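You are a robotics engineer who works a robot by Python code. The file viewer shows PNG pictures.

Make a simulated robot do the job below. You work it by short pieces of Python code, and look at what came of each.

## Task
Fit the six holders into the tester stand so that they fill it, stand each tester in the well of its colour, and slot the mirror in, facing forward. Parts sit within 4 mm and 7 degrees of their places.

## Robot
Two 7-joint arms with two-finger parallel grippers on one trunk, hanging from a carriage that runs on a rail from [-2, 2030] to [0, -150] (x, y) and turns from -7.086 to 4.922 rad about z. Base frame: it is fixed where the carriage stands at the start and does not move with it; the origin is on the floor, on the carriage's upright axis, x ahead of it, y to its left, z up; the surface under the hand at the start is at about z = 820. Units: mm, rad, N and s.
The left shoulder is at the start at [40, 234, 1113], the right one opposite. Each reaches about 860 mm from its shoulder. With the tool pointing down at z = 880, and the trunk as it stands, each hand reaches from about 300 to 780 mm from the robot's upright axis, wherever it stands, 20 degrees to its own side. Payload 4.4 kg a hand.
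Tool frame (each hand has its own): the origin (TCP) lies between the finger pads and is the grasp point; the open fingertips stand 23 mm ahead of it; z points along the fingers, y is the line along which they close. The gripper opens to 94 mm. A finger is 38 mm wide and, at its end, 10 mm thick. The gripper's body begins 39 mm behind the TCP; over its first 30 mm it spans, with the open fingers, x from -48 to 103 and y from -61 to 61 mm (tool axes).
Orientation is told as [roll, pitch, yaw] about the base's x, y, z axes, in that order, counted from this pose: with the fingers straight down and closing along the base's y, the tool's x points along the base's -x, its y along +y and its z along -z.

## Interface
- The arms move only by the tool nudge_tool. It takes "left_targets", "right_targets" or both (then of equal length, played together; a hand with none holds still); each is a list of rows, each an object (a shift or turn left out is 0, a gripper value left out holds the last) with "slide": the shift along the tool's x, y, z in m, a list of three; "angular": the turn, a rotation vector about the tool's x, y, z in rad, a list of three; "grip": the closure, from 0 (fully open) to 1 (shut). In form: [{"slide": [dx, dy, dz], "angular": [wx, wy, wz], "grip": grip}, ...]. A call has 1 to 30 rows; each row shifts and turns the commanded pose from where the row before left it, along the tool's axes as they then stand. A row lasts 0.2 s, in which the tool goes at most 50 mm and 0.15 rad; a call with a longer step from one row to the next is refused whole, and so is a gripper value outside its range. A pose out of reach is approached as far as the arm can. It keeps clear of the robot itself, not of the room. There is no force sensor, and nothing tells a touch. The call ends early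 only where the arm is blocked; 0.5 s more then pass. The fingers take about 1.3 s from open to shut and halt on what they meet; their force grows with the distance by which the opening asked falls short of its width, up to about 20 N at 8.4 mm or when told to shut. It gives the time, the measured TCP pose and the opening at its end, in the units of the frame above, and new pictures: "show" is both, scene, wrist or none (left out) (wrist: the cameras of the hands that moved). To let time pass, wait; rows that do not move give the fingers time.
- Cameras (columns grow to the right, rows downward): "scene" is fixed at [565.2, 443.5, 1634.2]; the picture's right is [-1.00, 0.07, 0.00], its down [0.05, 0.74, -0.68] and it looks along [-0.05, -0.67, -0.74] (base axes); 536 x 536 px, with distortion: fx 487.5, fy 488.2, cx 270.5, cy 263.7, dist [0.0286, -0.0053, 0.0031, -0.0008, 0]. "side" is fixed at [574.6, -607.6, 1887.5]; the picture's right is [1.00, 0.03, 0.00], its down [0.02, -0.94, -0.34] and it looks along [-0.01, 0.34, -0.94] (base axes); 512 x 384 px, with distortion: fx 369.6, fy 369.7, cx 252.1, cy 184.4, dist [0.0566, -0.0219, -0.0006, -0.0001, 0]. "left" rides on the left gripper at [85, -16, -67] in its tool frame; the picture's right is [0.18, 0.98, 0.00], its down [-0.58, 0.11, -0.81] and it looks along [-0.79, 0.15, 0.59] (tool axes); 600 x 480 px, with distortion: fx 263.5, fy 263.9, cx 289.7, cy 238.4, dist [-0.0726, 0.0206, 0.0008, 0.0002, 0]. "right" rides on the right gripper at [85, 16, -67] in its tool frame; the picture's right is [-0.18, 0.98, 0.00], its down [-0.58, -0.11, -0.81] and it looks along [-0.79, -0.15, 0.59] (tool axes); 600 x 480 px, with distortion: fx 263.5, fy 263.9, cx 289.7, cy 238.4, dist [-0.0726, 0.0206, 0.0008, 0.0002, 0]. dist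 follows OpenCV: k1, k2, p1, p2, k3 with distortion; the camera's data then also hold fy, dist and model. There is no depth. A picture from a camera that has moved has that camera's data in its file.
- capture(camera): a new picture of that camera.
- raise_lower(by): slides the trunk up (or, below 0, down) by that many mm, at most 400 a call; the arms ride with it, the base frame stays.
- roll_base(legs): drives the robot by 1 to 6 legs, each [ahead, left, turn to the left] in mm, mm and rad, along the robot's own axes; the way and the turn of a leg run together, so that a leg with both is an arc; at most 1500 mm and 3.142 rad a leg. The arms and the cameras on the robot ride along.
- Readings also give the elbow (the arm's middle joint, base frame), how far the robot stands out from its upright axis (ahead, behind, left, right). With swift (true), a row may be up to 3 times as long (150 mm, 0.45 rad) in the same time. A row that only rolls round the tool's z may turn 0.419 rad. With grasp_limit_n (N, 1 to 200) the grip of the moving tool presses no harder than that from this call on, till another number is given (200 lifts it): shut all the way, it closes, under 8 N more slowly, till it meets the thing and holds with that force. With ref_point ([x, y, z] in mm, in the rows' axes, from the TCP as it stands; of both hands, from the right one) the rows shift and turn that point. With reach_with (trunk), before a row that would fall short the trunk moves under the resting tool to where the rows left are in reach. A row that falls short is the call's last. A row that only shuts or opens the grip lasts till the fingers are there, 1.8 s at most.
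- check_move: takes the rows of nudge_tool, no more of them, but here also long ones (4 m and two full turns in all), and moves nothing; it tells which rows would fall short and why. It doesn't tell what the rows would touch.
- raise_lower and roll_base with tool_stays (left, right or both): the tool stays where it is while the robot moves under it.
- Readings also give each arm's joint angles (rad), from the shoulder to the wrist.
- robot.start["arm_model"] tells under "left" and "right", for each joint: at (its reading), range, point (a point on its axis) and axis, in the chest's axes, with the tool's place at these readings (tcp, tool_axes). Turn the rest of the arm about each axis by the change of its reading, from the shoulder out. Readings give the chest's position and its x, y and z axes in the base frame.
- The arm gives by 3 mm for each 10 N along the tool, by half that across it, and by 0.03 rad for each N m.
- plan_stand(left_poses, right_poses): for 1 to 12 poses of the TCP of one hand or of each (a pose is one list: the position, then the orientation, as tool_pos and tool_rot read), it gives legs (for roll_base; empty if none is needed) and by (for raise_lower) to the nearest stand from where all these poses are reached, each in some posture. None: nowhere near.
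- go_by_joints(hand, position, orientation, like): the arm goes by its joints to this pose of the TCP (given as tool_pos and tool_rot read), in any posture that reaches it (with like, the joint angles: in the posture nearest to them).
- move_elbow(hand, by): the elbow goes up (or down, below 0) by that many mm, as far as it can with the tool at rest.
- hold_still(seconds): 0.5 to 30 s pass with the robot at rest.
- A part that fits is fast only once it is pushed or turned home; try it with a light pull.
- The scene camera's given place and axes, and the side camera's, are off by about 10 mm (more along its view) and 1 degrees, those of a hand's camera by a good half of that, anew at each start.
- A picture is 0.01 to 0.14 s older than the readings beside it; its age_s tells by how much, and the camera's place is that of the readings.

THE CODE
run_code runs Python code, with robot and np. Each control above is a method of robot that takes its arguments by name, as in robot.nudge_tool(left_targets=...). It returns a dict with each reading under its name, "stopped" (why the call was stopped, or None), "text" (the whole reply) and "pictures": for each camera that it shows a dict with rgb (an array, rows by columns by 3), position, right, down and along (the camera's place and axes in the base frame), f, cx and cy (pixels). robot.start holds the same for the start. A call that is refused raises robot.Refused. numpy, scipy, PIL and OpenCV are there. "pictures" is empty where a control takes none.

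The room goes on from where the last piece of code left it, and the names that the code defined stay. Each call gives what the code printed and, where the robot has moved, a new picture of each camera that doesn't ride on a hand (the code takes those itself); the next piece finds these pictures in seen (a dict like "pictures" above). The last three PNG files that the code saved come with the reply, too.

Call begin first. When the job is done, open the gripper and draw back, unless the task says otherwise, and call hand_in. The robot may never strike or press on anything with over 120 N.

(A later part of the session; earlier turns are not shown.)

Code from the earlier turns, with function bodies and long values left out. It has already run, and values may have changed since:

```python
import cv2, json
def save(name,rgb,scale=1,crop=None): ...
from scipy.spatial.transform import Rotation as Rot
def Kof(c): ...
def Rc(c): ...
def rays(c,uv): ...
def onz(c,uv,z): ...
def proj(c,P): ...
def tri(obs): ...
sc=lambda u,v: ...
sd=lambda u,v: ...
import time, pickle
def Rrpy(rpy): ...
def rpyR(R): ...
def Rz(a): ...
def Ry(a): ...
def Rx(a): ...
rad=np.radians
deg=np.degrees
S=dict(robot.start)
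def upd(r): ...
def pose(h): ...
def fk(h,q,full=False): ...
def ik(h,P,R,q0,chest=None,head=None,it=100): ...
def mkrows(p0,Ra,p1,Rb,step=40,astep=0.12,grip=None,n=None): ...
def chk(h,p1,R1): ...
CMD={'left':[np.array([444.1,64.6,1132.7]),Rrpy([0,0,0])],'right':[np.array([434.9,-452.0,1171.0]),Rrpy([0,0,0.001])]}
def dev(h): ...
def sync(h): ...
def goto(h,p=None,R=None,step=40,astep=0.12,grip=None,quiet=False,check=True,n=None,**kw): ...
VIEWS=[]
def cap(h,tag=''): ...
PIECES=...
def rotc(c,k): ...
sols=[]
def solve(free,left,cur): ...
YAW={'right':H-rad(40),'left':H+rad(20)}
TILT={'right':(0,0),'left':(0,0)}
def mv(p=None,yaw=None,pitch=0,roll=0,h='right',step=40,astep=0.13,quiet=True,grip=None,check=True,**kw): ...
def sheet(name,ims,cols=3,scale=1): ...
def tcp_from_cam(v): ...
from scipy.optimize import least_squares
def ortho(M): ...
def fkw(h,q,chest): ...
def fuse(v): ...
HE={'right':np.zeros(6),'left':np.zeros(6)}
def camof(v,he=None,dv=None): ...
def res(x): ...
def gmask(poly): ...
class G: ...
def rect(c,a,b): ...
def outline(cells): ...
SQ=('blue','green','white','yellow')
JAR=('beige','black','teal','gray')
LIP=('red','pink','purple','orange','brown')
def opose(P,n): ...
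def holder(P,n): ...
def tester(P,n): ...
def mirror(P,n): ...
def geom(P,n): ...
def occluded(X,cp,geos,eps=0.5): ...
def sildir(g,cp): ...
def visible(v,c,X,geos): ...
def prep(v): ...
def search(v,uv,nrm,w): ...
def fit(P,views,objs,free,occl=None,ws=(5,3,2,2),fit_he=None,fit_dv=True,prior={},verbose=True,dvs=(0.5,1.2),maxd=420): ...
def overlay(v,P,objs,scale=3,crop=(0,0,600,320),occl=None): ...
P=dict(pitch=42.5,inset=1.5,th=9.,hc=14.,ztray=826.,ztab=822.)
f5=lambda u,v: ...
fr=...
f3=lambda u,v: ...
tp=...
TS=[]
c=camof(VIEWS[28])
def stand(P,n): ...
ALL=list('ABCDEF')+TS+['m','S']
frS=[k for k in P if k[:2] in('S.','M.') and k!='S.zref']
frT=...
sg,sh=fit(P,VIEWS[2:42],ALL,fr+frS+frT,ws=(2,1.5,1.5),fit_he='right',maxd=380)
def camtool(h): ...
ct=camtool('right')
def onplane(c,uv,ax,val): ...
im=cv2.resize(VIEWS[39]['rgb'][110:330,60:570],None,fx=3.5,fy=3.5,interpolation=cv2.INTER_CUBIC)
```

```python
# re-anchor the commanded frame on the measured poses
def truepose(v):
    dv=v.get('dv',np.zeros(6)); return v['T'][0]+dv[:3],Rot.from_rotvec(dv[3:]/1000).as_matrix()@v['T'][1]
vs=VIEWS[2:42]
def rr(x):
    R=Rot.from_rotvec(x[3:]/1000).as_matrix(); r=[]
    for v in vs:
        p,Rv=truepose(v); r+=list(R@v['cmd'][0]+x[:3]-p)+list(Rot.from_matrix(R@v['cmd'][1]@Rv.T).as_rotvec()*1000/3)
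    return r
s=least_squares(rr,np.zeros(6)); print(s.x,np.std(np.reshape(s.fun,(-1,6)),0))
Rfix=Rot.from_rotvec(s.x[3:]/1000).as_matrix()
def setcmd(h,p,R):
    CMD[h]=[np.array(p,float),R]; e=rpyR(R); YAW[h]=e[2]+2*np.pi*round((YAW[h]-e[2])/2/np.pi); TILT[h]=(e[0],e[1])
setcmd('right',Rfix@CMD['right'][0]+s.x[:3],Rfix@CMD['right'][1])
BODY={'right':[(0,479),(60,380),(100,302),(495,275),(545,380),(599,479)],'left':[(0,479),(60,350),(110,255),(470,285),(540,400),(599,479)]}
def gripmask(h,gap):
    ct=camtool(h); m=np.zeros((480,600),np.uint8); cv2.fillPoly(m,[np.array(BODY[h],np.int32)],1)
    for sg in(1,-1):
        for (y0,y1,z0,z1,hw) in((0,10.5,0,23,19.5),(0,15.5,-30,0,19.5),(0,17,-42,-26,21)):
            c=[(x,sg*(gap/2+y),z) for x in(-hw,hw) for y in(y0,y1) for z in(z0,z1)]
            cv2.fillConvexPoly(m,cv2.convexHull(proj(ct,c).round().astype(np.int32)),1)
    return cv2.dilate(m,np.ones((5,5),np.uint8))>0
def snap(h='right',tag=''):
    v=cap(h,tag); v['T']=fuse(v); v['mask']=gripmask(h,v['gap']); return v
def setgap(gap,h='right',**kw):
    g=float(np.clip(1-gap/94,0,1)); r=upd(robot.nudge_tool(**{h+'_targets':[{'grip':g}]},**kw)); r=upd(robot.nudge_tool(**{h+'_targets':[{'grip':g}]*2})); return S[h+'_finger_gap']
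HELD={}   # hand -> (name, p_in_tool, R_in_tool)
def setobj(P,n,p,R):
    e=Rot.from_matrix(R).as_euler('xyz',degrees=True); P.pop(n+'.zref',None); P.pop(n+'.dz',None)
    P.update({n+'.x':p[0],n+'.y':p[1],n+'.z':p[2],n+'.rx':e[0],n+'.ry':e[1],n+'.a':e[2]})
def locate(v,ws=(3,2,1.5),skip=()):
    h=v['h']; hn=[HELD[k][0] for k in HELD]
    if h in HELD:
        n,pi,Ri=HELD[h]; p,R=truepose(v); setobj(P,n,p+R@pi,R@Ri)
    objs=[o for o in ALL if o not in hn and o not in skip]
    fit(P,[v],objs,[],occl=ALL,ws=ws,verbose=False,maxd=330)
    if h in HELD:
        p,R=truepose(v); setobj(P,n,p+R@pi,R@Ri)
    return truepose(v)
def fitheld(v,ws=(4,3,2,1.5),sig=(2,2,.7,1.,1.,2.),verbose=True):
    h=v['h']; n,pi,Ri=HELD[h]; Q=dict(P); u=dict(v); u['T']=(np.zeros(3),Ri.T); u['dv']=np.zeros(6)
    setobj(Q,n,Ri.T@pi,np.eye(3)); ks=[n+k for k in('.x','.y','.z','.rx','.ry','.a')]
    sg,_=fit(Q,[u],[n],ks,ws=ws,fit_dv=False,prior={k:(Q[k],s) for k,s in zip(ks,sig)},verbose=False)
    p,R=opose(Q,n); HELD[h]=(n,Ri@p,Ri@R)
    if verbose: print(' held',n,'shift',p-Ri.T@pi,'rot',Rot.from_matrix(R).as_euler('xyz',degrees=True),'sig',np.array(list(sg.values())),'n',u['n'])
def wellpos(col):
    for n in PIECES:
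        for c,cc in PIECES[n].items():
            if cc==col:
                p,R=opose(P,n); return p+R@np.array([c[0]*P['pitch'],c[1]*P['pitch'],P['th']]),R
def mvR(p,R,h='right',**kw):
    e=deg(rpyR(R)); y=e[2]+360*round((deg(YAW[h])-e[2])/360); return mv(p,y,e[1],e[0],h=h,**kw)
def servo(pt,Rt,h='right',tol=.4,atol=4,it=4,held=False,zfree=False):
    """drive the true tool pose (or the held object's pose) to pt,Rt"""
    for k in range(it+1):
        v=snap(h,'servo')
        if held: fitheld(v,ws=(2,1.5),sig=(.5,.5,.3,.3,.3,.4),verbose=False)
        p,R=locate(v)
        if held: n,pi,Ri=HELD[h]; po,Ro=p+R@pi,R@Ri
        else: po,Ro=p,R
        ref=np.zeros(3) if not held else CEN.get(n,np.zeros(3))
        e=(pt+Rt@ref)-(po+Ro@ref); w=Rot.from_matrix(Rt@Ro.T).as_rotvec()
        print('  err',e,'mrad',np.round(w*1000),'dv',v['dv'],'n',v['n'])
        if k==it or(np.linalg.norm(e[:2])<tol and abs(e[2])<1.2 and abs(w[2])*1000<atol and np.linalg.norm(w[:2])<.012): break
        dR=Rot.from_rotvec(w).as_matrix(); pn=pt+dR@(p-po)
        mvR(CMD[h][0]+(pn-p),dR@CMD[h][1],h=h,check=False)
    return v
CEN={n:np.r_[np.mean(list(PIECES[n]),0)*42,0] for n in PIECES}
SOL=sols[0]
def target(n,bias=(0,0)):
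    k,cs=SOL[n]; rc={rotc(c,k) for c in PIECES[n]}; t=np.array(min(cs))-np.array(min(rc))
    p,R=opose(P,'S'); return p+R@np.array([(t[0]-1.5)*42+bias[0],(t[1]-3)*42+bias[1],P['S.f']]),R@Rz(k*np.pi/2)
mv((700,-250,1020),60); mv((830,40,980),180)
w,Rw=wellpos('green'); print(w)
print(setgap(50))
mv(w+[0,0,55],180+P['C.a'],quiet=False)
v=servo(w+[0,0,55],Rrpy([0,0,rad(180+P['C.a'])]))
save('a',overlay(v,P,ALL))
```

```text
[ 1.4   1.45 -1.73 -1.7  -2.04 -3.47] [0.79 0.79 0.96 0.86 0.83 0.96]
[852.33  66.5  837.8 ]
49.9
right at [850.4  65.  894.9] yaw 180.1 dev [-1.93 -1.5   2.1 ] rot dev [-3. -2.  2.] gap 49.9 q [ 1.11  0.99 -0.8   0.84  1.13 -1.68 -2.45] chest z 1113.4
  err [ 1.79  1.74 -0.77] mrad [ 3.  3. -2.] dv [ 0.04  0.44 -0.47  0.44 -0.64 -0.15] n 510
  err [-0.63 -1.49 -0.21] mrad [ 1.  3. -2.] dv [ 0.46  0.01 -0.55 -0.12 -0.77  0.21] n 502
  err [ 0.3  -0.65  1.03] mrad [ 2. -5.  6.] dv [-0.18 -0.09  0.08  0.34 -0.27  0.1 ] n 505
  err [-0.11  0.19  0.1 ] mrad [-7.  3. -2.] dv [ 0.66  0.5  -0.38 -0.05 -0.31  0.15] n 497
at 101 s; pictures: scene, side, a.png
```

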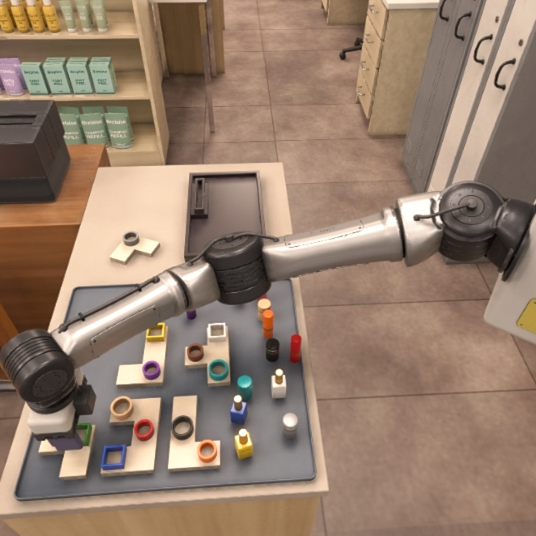

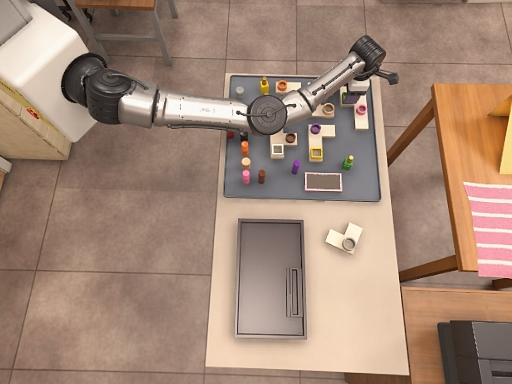

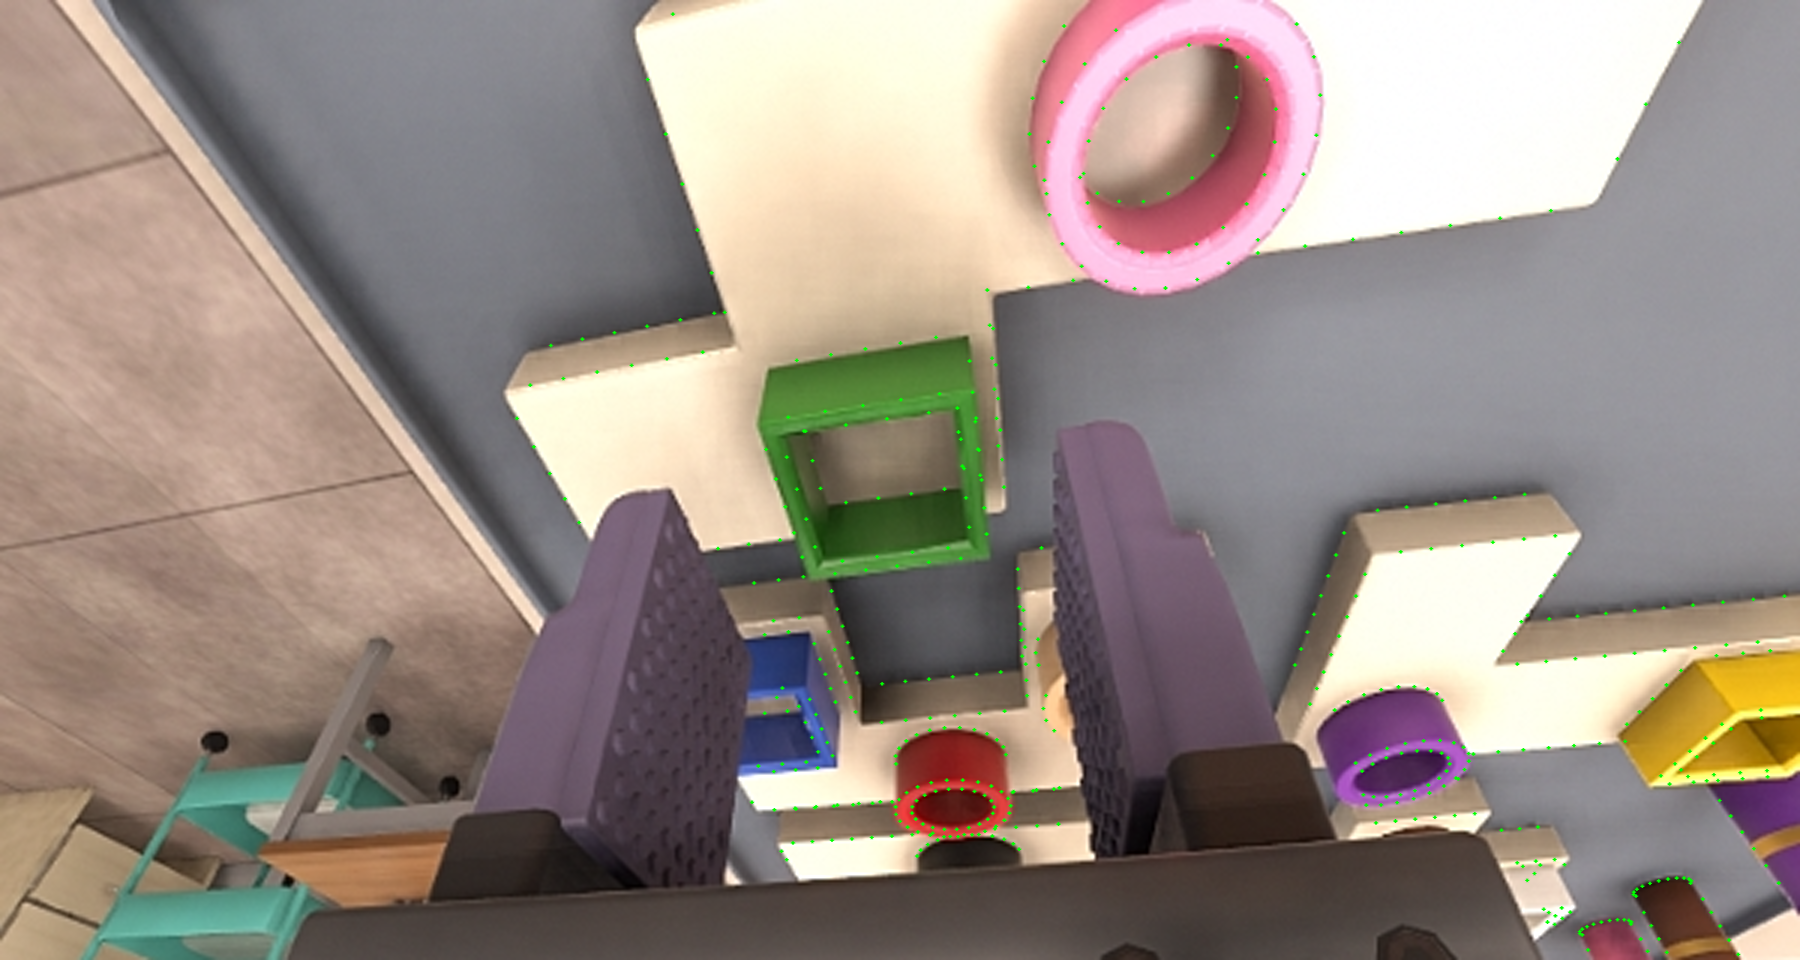

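```python
P['inset']=0.9
def rel(d,h='right',**kw): return mvR(CMD[h][0]+np.array(d,float),CMD[h][1],h=h,**kw)
def close(h='right',limit=None):
    kw={} if limit is None else {'grasp_limit_n':limit}
    upd(robot.nudge_tool(**{h+'_targets':[{'grip':1.0}]},**kw)); upd(robot.nudge_tool(**{h+'_targets':[{'grip':1.0}]*2})); return S[h+'_finger_gap']
def attach(n,v):
    p,R=truepose(v); po,Ro=opose(P,n); HELD[v['h']]=(n,R.T@(po-p),R.T@Ro)
rel([0,0,-30],step=10)
v=snap(); p,R=locate(v); print('tool rel. to well floor',p-w,deg(rpyR(R)))
print('gap',close())
v=snap(); attach('C',v); fitheld(v); p,R=locate(v); print(p-w)
rel([0,0,25],step=8)
v=snap(); fitheld(v); locate(v); print(opose(P,'C')[0],P['C.rx'],P['C.ry'],P['C.a'],S['right_finger_gap'])
save('a',overlay(v,P,ALL))
```

```text
tool rel. to well floor [ 0.01  0.68 25.21] [  -0.43    0.17 -179.8 ]
gap 32.4
 held C shift [-0.81 -0.18  0.44] rot [ 0.08  0.17 -0.17] sig [0.27 0.15 0.35 0.2  0.29 0.16] n 141
[ 0.12  0.28 25.34]
 held C shift [ 0.27 -0.19  0.46] rot [-0.22 -0.13  0.17] sig [0.27 0.15 0.34 0.19 0.29 0.16] n 142
[852.98 -18.43 850.82] -0.01823088235188387 0.035144289512198244 0.011105047901671437 32.4
at 104 s; pictures: scene, side, a.png
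```

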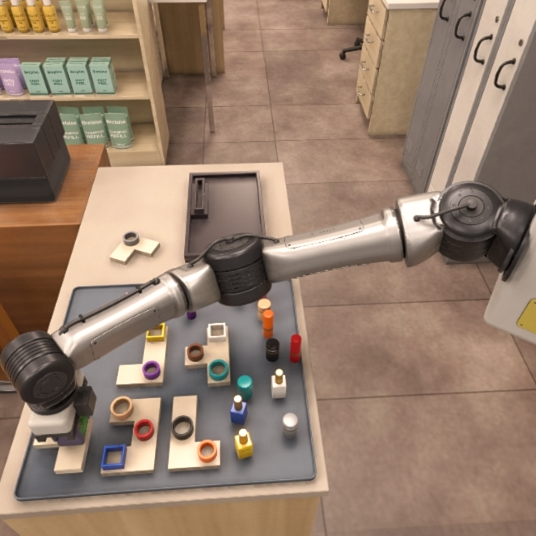

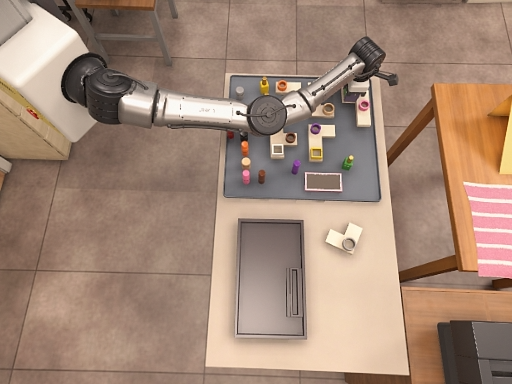

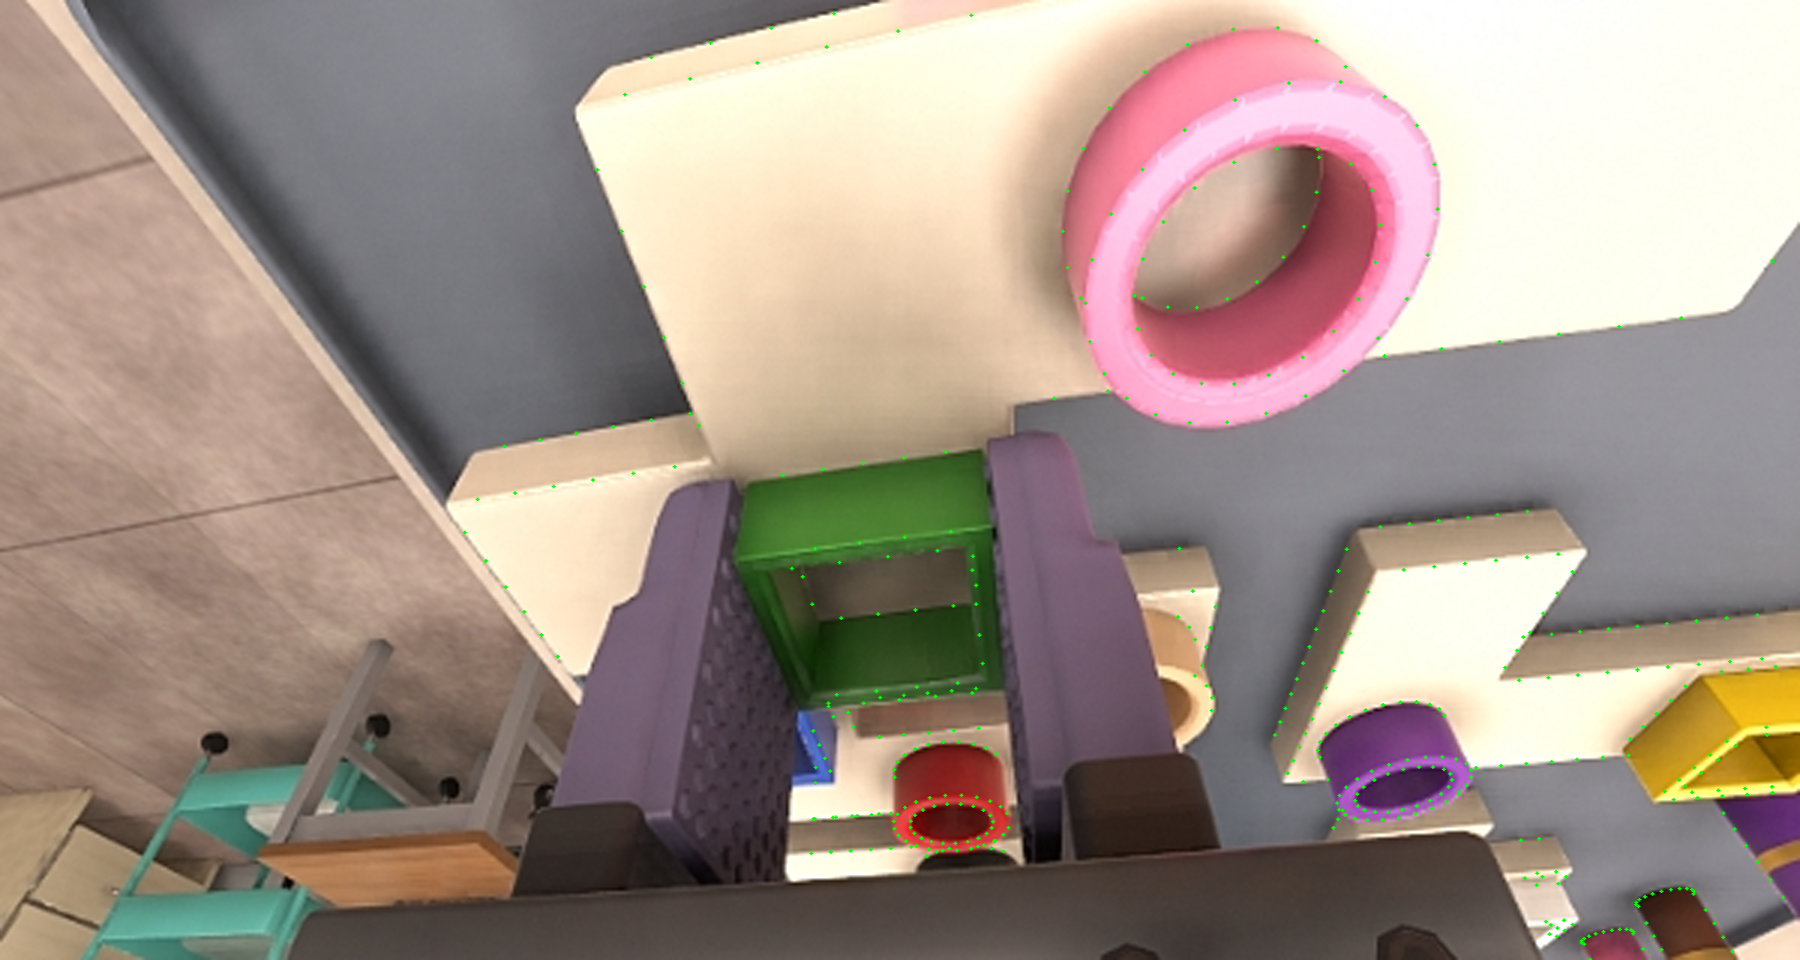

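```python
def toolfor(pt,Rt,h='right'):
    n,pi,Ri=HELD[h]; R=Rt@Ri.T; return pt-R@pi,R
def servo(pt,Rt,h='right',tol=.45,atol=5,it=5,held=False,ttol=14):
    for k in range(it+1):
        v=snap(h,'servo')
        if held and k==0: fitheld(v,ws=(2,1.5),sig=(.5,.5,.3,.3,.3,.4),verbose=False)
        p,R=locate(v)
        if held: n,pi,Ri=HELD[h]; po,Ro=p+R@pi,R@Ri
        else: po,Ro=p,R
        ref=np.zeros(3) if not held else CEN.get(n,np.zeros(3))
        e=(pt+Rt@ref)-(po+Ro@ref); w=Rot.from_matrix(Rt@Ro.T).as_rotvec()
        print('  err',e,'mrad',np.round(w*1000),'dv',v['dv'][:3],'n',v['n'])
        if k==it or(np.linalg.norm(e[:2])<tol and abs(e[2])<1.5 and abs(w[2])*1000<atol and np.linalg.norm(w[:2])*1000<ttol): break
        w=w*np.where(np.abs(w)>.012,1,np.where(np.abs(w)>.003,.6,0))
        g=1 if np.linalg.norm(e)>2.5 else .75
        dR=Rot.from_rotvec(w).as_matrix(); c=po+Ro@ref; pn=c+g*e+dR@(p-c)
        mvR(CMD[h][0]+(pn-p),dR@CMD[h][1],h=h,check=False)
    return v
def objerr(n,pt,Rt):
    po,Ro=opose(P,n); ref=CEN.get(n,np.zeros(3)); return (po+Ro@ref)-(pt+Rt@ref),deg(Rot.from_matrix(Ro@Rt.T).as_rotvec())
mv([852,66,975],180,step=25)
pt,Rt=target('C'); p,R=toolfor(pt,Rt); print(p,deg(rpyR(R)))
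mv([700,-300,975],60); mv([p[0],p[1],960],0.7)
mvR(p+[0,0,40],R,step=20)
v=servo(pt+[0,0,40],Rt,held=True,tol=1,it=2)
save('a',overlay(v,P,ALL))
```

```text
[ 635.27 -499.46  869.95] [-0.51  0.23  0.88]
  err [0.34 0.18 1.26] mrad [5. 3. 1.] dv [ 0.13 -0.14 -0.34] n 135
at 113 s; pictures: scene, side, a.png
```

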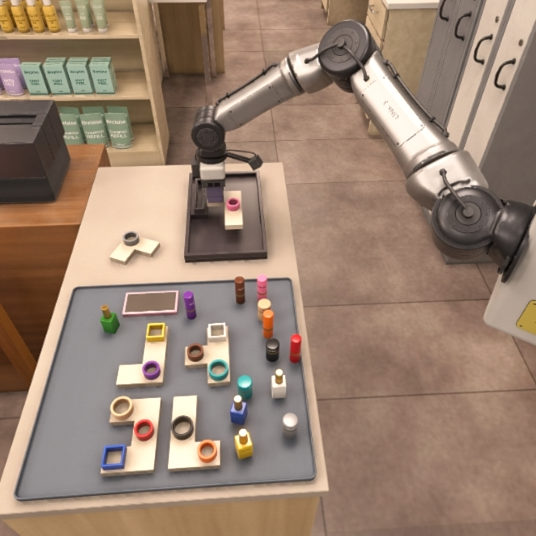

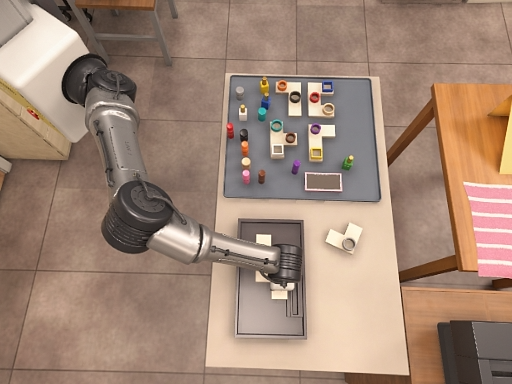

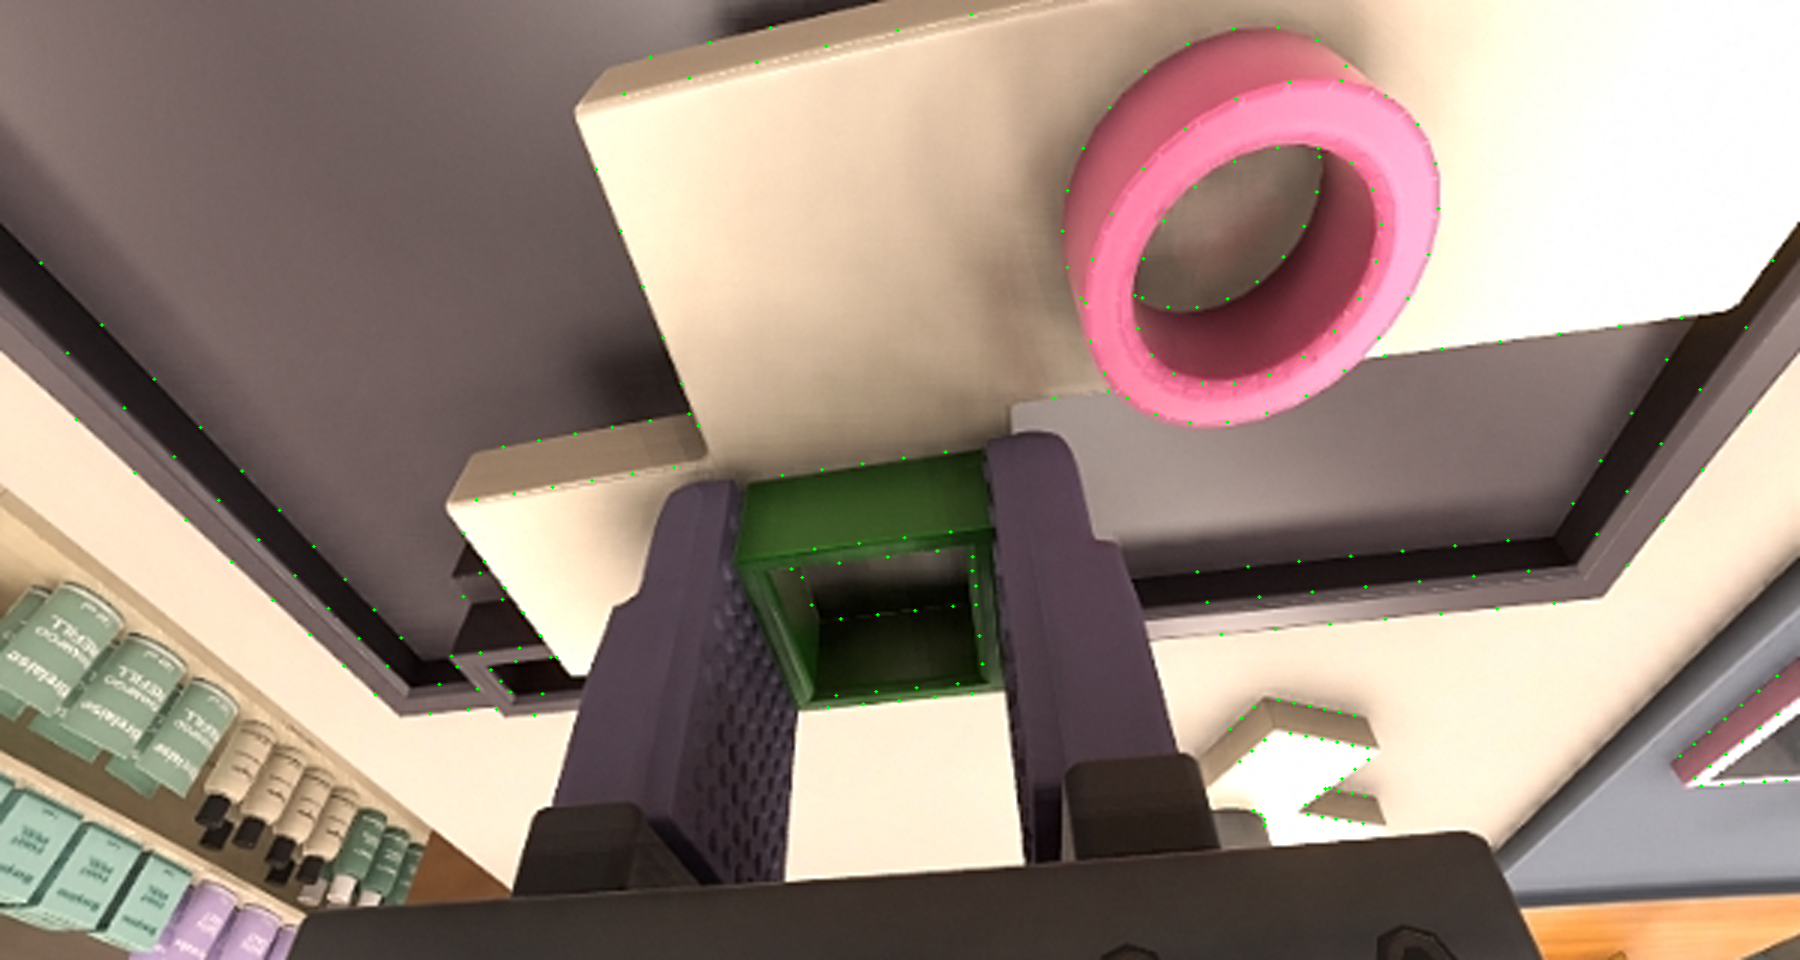

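```python
rel([-1.2,0,-20],step=10); v=snap(); locate(v); print(objerr('C',pt,Rt))
rel([0,0,-16],step=6); v=servo(pt+[0,0,3],Rt,held=True)
e,a_=objerr('C',pt,Rt); print(e,a_)
rel([0,0,-e[2]-0.3],step=2); v=snap(); fitheld(v,ws=(2,1.5)); locate(v); print(objerr('C',pt,Rt))
save('a',overlay(v,P,ALL))
```

```text
(array([-0.79, -0.32, 19.61]), array([-0.18, -0.16, -0.09]))
  err [ 0.89  0.14 -1.34] mrad [3. 3. 1.] dv [ 0.25 -0.27  0.14] n 108
  err [1.26 0.28 0.06] mrad [2. 2. 0.] dv [ 0.32  0.14 -0.19] n 107
  err [ 0.15 -0.06 -0.53] mrad [3. 3. 1.] dv [ 0.14 -0.34 -0.09] n 108
[-0.15  0.06  3.53] [-0.19 -0.16 -0.04]
 held C shift [ 0.06 -0.05  0.23] rot [-0.09  0.1   0.06] sig [0.28 0.14 0.39 0.21 0.32 0.17] n 141
(array([ 0.42, -0.27,  1.47]), array([ 0.18, -0.21, -0.02]))
at 116 s; pictures: scene, side, a.png
```

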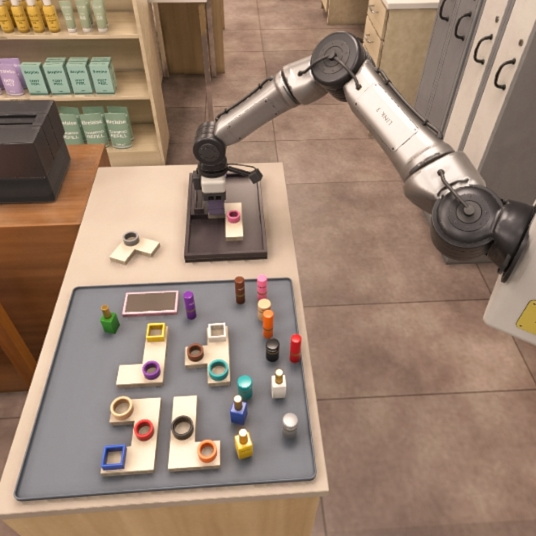

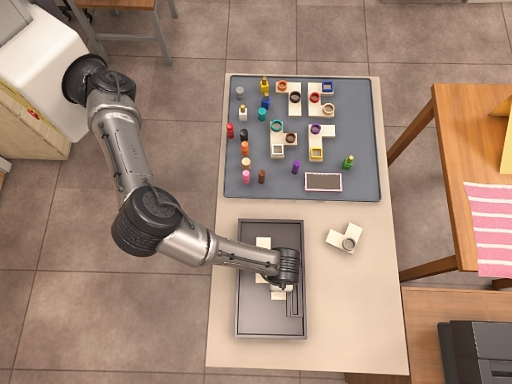

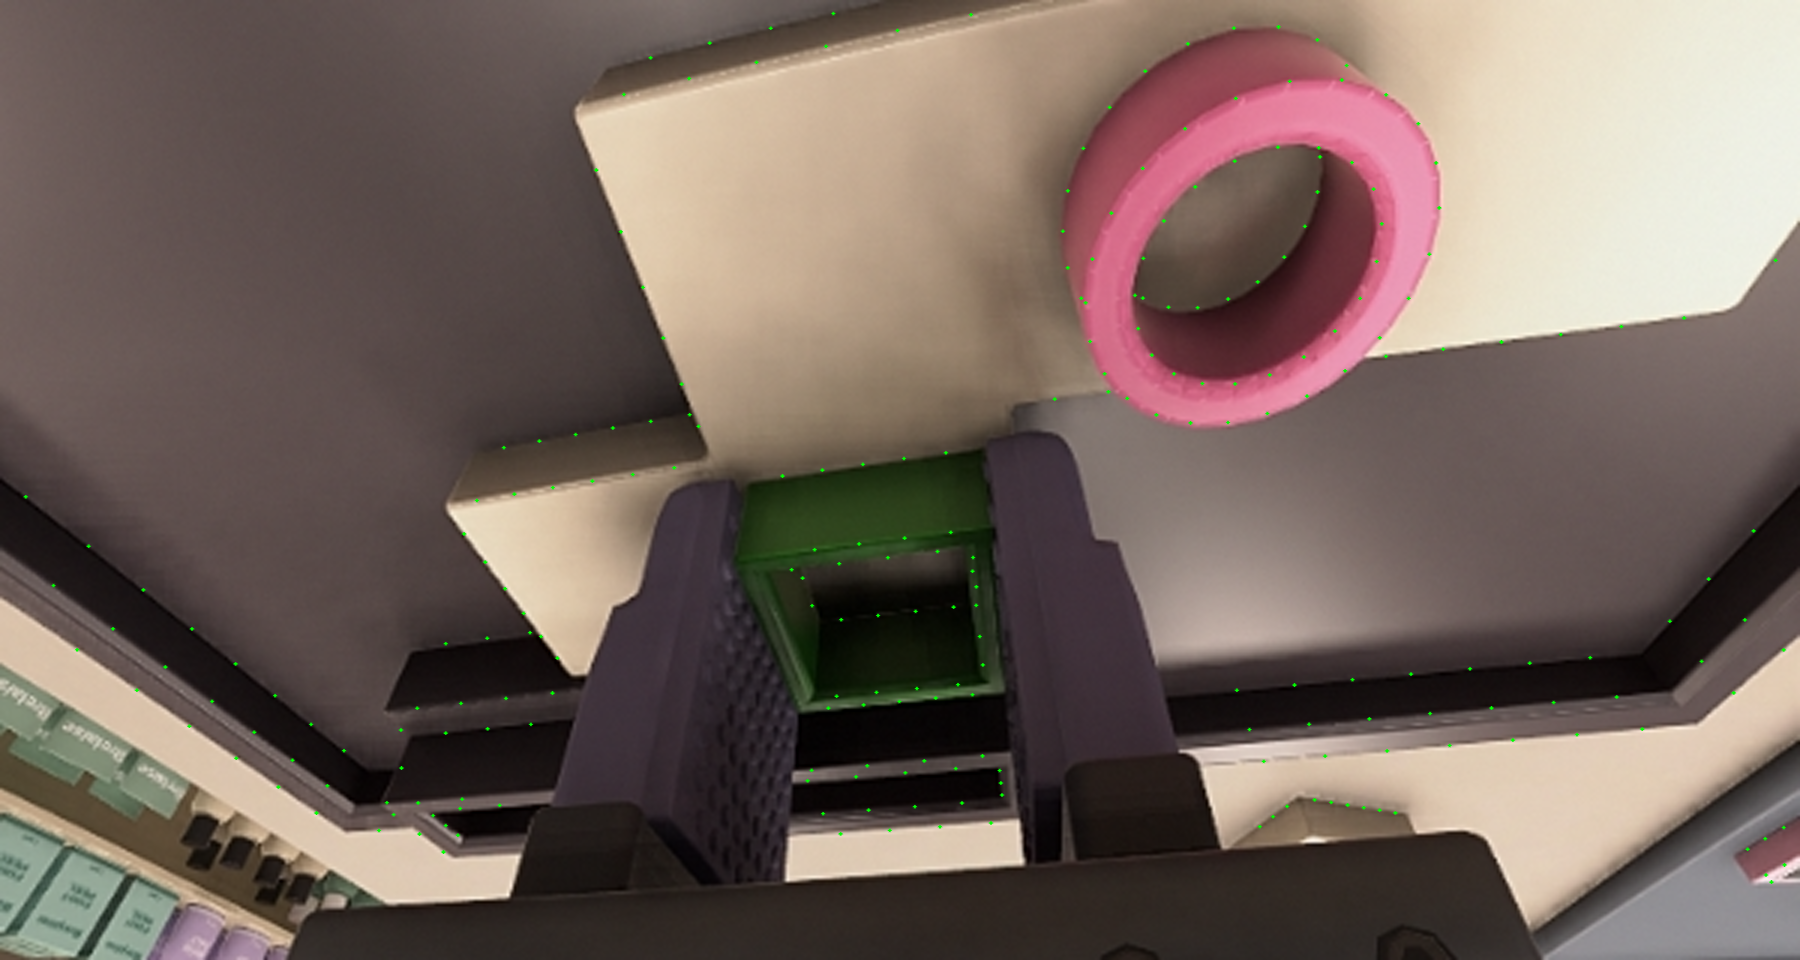

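```python
rel([-0.2,0.1,-1.0]); v=snap(); locate(v); print(objerr('C',pt,Rt),dev('right')[0])
def release(n,gap,h='right',up=45):
    setgap(gap,h); HELD.pop(h); rel([0,0,up],h=h,step=12)
def flat(n,z):
    p,R=opose(P,n); p[2]=z; setobj(P,n,p,Rz(np.arctan2(R[1,0],R[0,0])))
release('C',44); flat('C',P['ztab']+P['S.f'])
setgap(94)
def inspect(objs,poses,extra=[],show=True,zf=True):
    vs=[]
    for p,y in poses:
        try: mv(p,y)
        except RuntimeError as e: print(e); continue
        vs.append(snap(tag='inspect'))
    ks=[n+k for n in objs for k in(('.x','.y','.a','.z') if zf else ('.x','.y','.a')) if not(k=='.a' and n[1:] in JAR+LIP)]+extra
    fit(P,vs,ALL,ks,ws=(3,2,1.5,1.5),maxd=300)
    if show: sheet('a',[overlay(v,P,ALL,1.5) for v in vs],2)
    return vs
vs=inspect(['C'],[((600,-470,960),0),((620,-430,960),-90),((620,-540,960),90)])
print(objerr('C',pt,Rt))
```

```text
(array([ 0.52, -0.28,  1.48]), array([ 0.2 , -0.18, -0.05])) [ 0.34 -0.85  3.29]
n 1195 median |r| 0.211 last step 0.13
(array([ 1.09, -1.8 ,  1.33]), array([ 0.  ,  0.  , -0.22]))
at 130 s; pictures: scene, side, a.png
```

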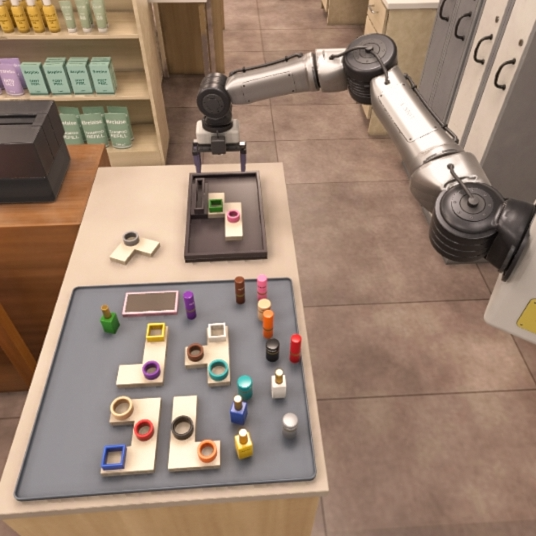

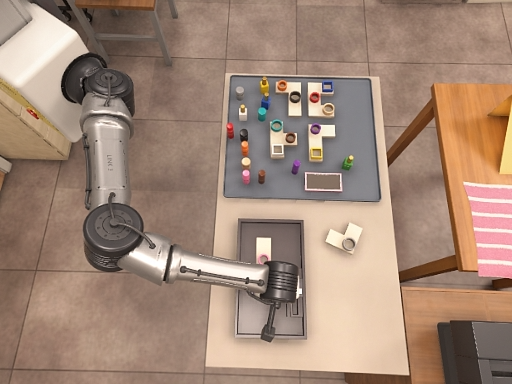

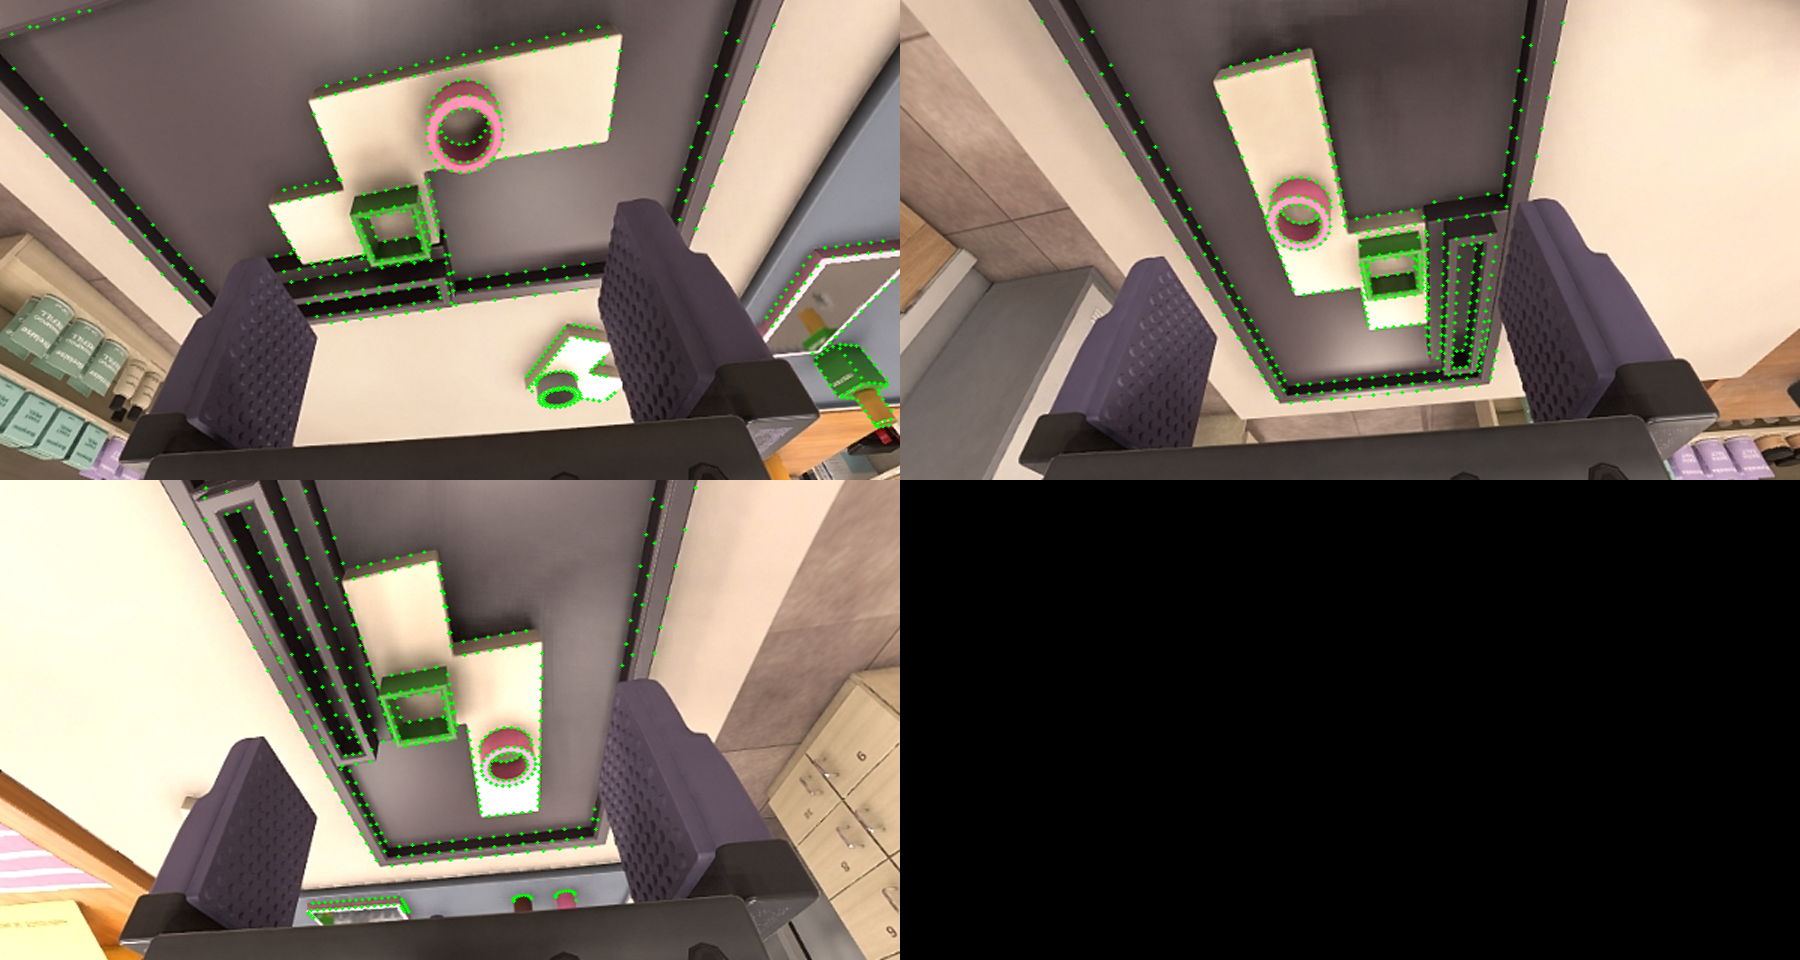

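```python
ZF=P['C.z']; print('floor',ZF)
def target(n,bias=(0,0)):
    k,cs=SOL[n]; rc={rotc(c,k) for c in PIECES[n]}; t=np.array(min(cs))-np.array(min(rc))
    p,R=opose(P,'S'); return p+R@np.array([(t[0]-1.5)*42+bias[0],(t[1]-3)*42+bias[1],ZF-p[2]]),R@Rz(k*np.pi/2)
def pick_holder(n,col,yaw,gap=None,zt=26.0,lift=20,hi=None):
    w,Rw=wellpos(col); gap=gap or 2*P[col+'.ro']+12
    if hi: mv([w[0],w[1],hi],yaw)
    setgap(gap); Rt=Rrpy([0,0,rad(yaw)])
    mv(w+[0,0,50],yaw,step=25); servo(w+[0,0,50],Rt,tol=1.2,it=2,atol=10)
    rel([0,0,zt+2-50],step=8); v=servo(w+[0,0,zt],Rt,tol=.7,it=3,atol=8)
    print('gap',close()); v=snap(); locate(v,skip=[n]); attach(n,v); fitheld(v,sig=(2,2,.3,.5,.5,2))
    rel([0,0,lift],step=7); v=snap(); fitheld(v,sig=(1,1,.3,1.5,1.5,1)); locate(v); print('tilt',P[n+'.rx'],P[n+'.ry'],'gap',S['right_finger_gap'],'z',P[n+'.z'])
    return v
def setdown(n,pt,Rt,stop=0.3,h='right'):
    for k in range(4):
        e,a_=objerr(n,pt,Rt)
        if e[2]<stop+0.45: break
        rel([0,0,-(e[2]-stop)],step=3,h=h); v=snap(h); locate(v); e2,a_=objerr(n,pt,Rt); print('  down',e2,a_,'dev',dev(h)[0])
        if e[2]-e2[2]<0.3*(e[2]-stop) and e[2]-stop>1.5: print('  NOT SINKING'); break
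    return objerr(n,pt,Rt)
mv([635,-500,950],0.5)
v=pick_holder('C','green',0.5,lift=4)
pt,Rt=target('C')
v=servo(pt+[0,0,2.5],Rt,held=True,tol=.35,atol=3.5)
print(setdown('C',pt,Rt))
```

```text
floor 833.1138460513412
  err [ 0.16 -1.6   0.61] mrad [ 2. -0. -0.] dv [-0.23 -0.53 -0.51] n 305
  err [ 0.45  0.39 -0.06] mrad [2. 0. 1.] dv [0.09 0.25 0.13] n 301
  err [-0.43 -0.19 -1.95] mrad [ 3. -0. -1.] dv [ 0.21 -0.43 -0.02] n 257
  err [1.06 1.13 0.29] mrad [ 3.  0. -0.] dv [ 0.15 -0.41  0.35] n 253
  err [-1.06 -0.33 -0.87] mrad [3. 0. 0.] dv [ 0.16 -0.19 -0.09] n 253
  err [0.35 0.45 0.02] mrad [ 3. -1. -0.] dv [ 0.37 -0.24 -0.55] n 253
gap 32.4
 held C shift [ 0.44 -0.    0.19] rot [ 0.15 -0.11  0.02] sig [0.24 0.15 0.23 0.15 0.3  0.17] n 140
 held C shift [-0.02  0.11  0.15] rot [-0.1   0.09 -0.19] sig [0.25 0.14 0.24 0.16 0.33 0.14] n 140
tilt 0.13385246598663555 0.11487316881223941 gap 32.4 z 836.882068014129
  err [-0.89  2.11 -1.41] mrad [2. 2. 7.] dv [ 0.18 -0.   -0.11] n 111
  err [0.1  0.5  0.06] mrad [ 2.  2. -2.] dv [ 0.06  0.12 -0.06] n 112
  err [0.24 0.48 0.56] mrad [ 2.  3. -2.] dv [-0.01  0.09 -0.14] n 112
  err [0.13 0.37 0.59] mrad [ 2.  3. -2.] dv [-0.03  0.01 -0.04] n 112
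  err [-0.48  0.25 -0.01] mrad [ 1.  3. -2.] dv [ 0.24 -0.05  0.3 ] n 111
  err [ 0.35  0.29 -0.87] mrad [ 2.  2. -2.] dv [ 0.03 -0.12 -0.06] n 117
  down [-0.43  0.81  0.23] [-0.02 -0.01  0.13] dev [-0.06  0.33 -0.05]
(array([-0.43,  0.81,  0.23]), array([-0.02, -0.01,  0.13]))
at 144 s; pictures: scene, side
```

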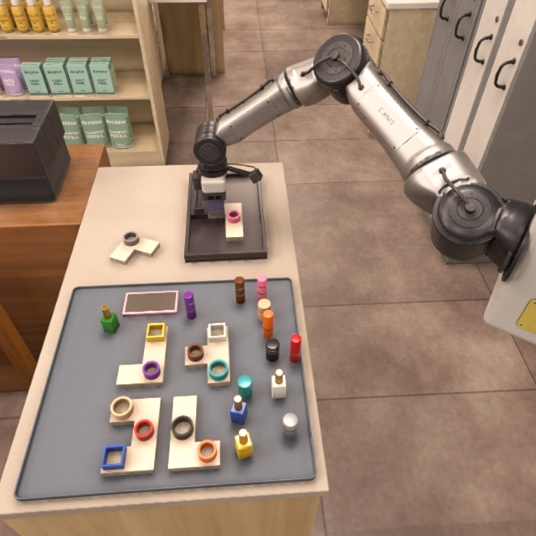

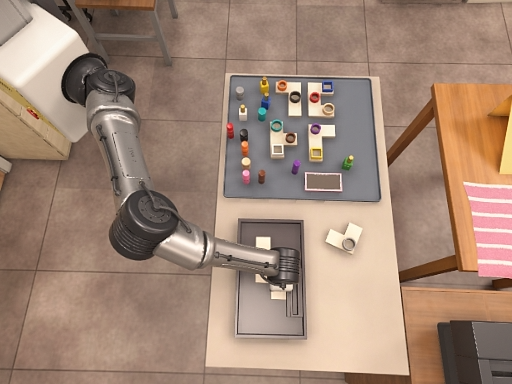

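```python
def trim(n,pt,Rt,tol=.4,atol=.25,it=6,h='right'):
    for k in range(it):
        e,a_=objerr(n,pt,Rt)
        if np.linalg.norm(e[:2])<tol and abs(a_[2])<atol and e[2]<1.0: break
        dz=-(e[2]-.3) if e[2]>.9 else (0.5 if dev(h)[0][2]>2 else 0)
        dR=Rz(-rad(a_[2])*.7) if abs(a_[2])>atol*.7 else np.eye(3); po,Ro=opose(P,n); c=po+Ro@CEN.get(n,np.zeros(3)); p=CMD[h][0]
        mvR(c+dR@(p-c)+np.r_[-.7*e[:2],dz],dR@CMD[h][1],h=h,check=False); v=snap(h); locate(v); print('  trim',*objerr(n,pt,Rt),'dev',dev(h)[0])
trim('C',pt,Rt)
setgap(42); v=snap(); locate(v); HELD.pop('right'); flat('C',ZF)
fit(P,[v],ALL,['C.x','C.y','C.a'],ws=(3,2,1.5),maxd=300); print('after opening',objerr('C',pt,Rt))
rel([0,0,45],step=12); setgap(94)
vs=inspect(['C'],[((600,-470,960),0),((620,-540,960),90)],zf=False,show=False)
print(objerr('C',pt,Rt))
```

```text
trim [ 0.72 -0.48 -0.11] [-0.01 -0.04  0.14] dev [ 0.24 -1.1  -1.95]
  trim [-0.14  0.58  0.18] [-0.06  0.    0.06] dev [ 0.24  0.17 -0.75]
  trim [-0.04  0.44  0.23] [-0.02 -0.01  0.09] dev [ 0.24  0.47 -0.75]
  trim [-0.03  0.43  0.23] [-0.02 -0.01  0.1 ] dev [ 0.21  0.78 -0.75]
  trim [ 0.26 -0.37  0.08] [-0.03 -0.03  0.12] dev [ 0.49  0.18 -1.55]
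  trim [ 0.17 -0.51  0.1 ] [-0.02 -0.02  0.11] dev [ 0.58 -0.18 -1.55]
n 215 median |r| 0.362 last step 0.05
after opening (array([-0.18, -0.59,  0.  ]), array([0.  , 0.  , 0.43]))
n 745 median |r| 0.195 last step 0.01
(array([-0.62, -0.96,  0.  ]), array([0.  , 0.  , 0.19]))
at 155 s; pictures: scene, side
```

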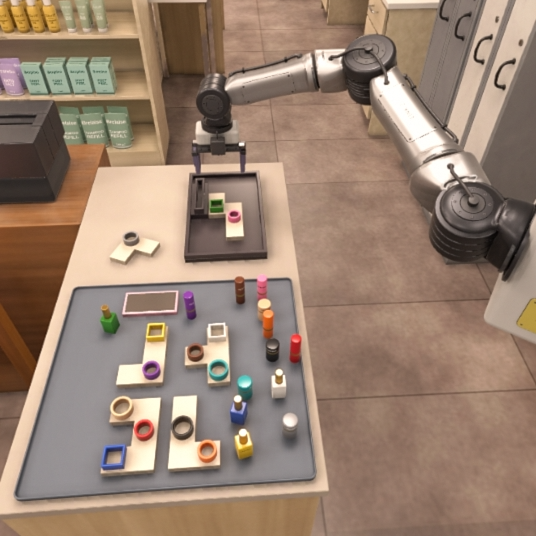

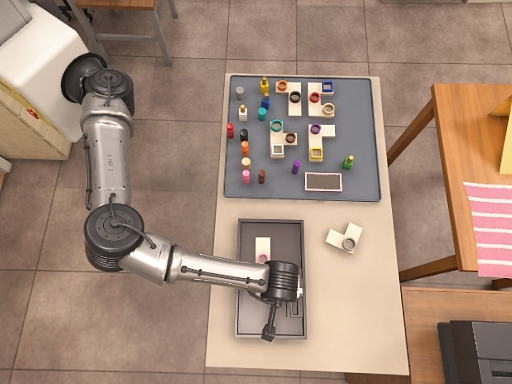

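```python
mv([790,-410,950],P['F.a'])
v=pick_holder('F','gray',P['F.a'],lift=20)
save('b',overlay(v,P,ALL,2))
def carry(n,pt,Rt,yaw,zhi=975,via=[],hover=38):
    p0=CMD['right'][0]; mvR([p0[0],p0[1],zhi],CMD['right'][1],step=25)
    p,R=toolfor(pt,Rt); e=deg(rpyR(R)); y=e[2]+360*round((yaw-e[2])/360); assert abs(y-yaw)<15,(y,yaw)
    for q,yy in via: mv([q[0],q[1],zhi],yy)
    mv([p[0],p[1],zhi],y); mvR(p+[0,0,hover],R,step=20)
    return servo(pt+[0,0,hover],Rt,held=True,tol=1.2,it=2,atol=8)
pt,Rt=target('F',(-0.7,-0.8))
v=carry('F',pt,Rt,-90,zhi=940)
save('a',overlay(v,P,ALL))
```

```text
err [ 1.6  -0.14  0.17] mrad [-5.  1. -5.] dv [ 0.34  0.53 -0.03] n 176
  err [-0.13  0.05  0.87] mrad [3. 1. 1.] dv [0.16 0.46 0.09] n 165
  err [ 0.26 -0.07 -1.21] mrad [3. 2. 0.] dv [ 0.62 -0.04 -0.08] n 146
gap 35.5
 held F shift [-0.03  0.18  0.08] rot [-0.12 -0.08  0.53] sig [0.29 0.19 0.25 0.34 0.29 0.37] n 92
 held F shift [ 0.07 -0.09  0.04] rot [-0.38 -0.07 -0.01] sig [0.3  0.19 0.26 0.45 0.4  0.39] n 92
tilt -0.4917985956110241 -0.14012631580482465 gap 35.5 z 841.0662617395996
  err [1.07 1.43 0.31] mrad [ 5. -4. -2.] dv [ 0.    0.65 -0.43] n 84
  err [-0.87 -0.59 -0.12] mrad [-3.  6. -1.] dv [-0.27 -0.29 -0.12] n 87
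at 171 s; pictures: scene, side, b.png, a.png
```

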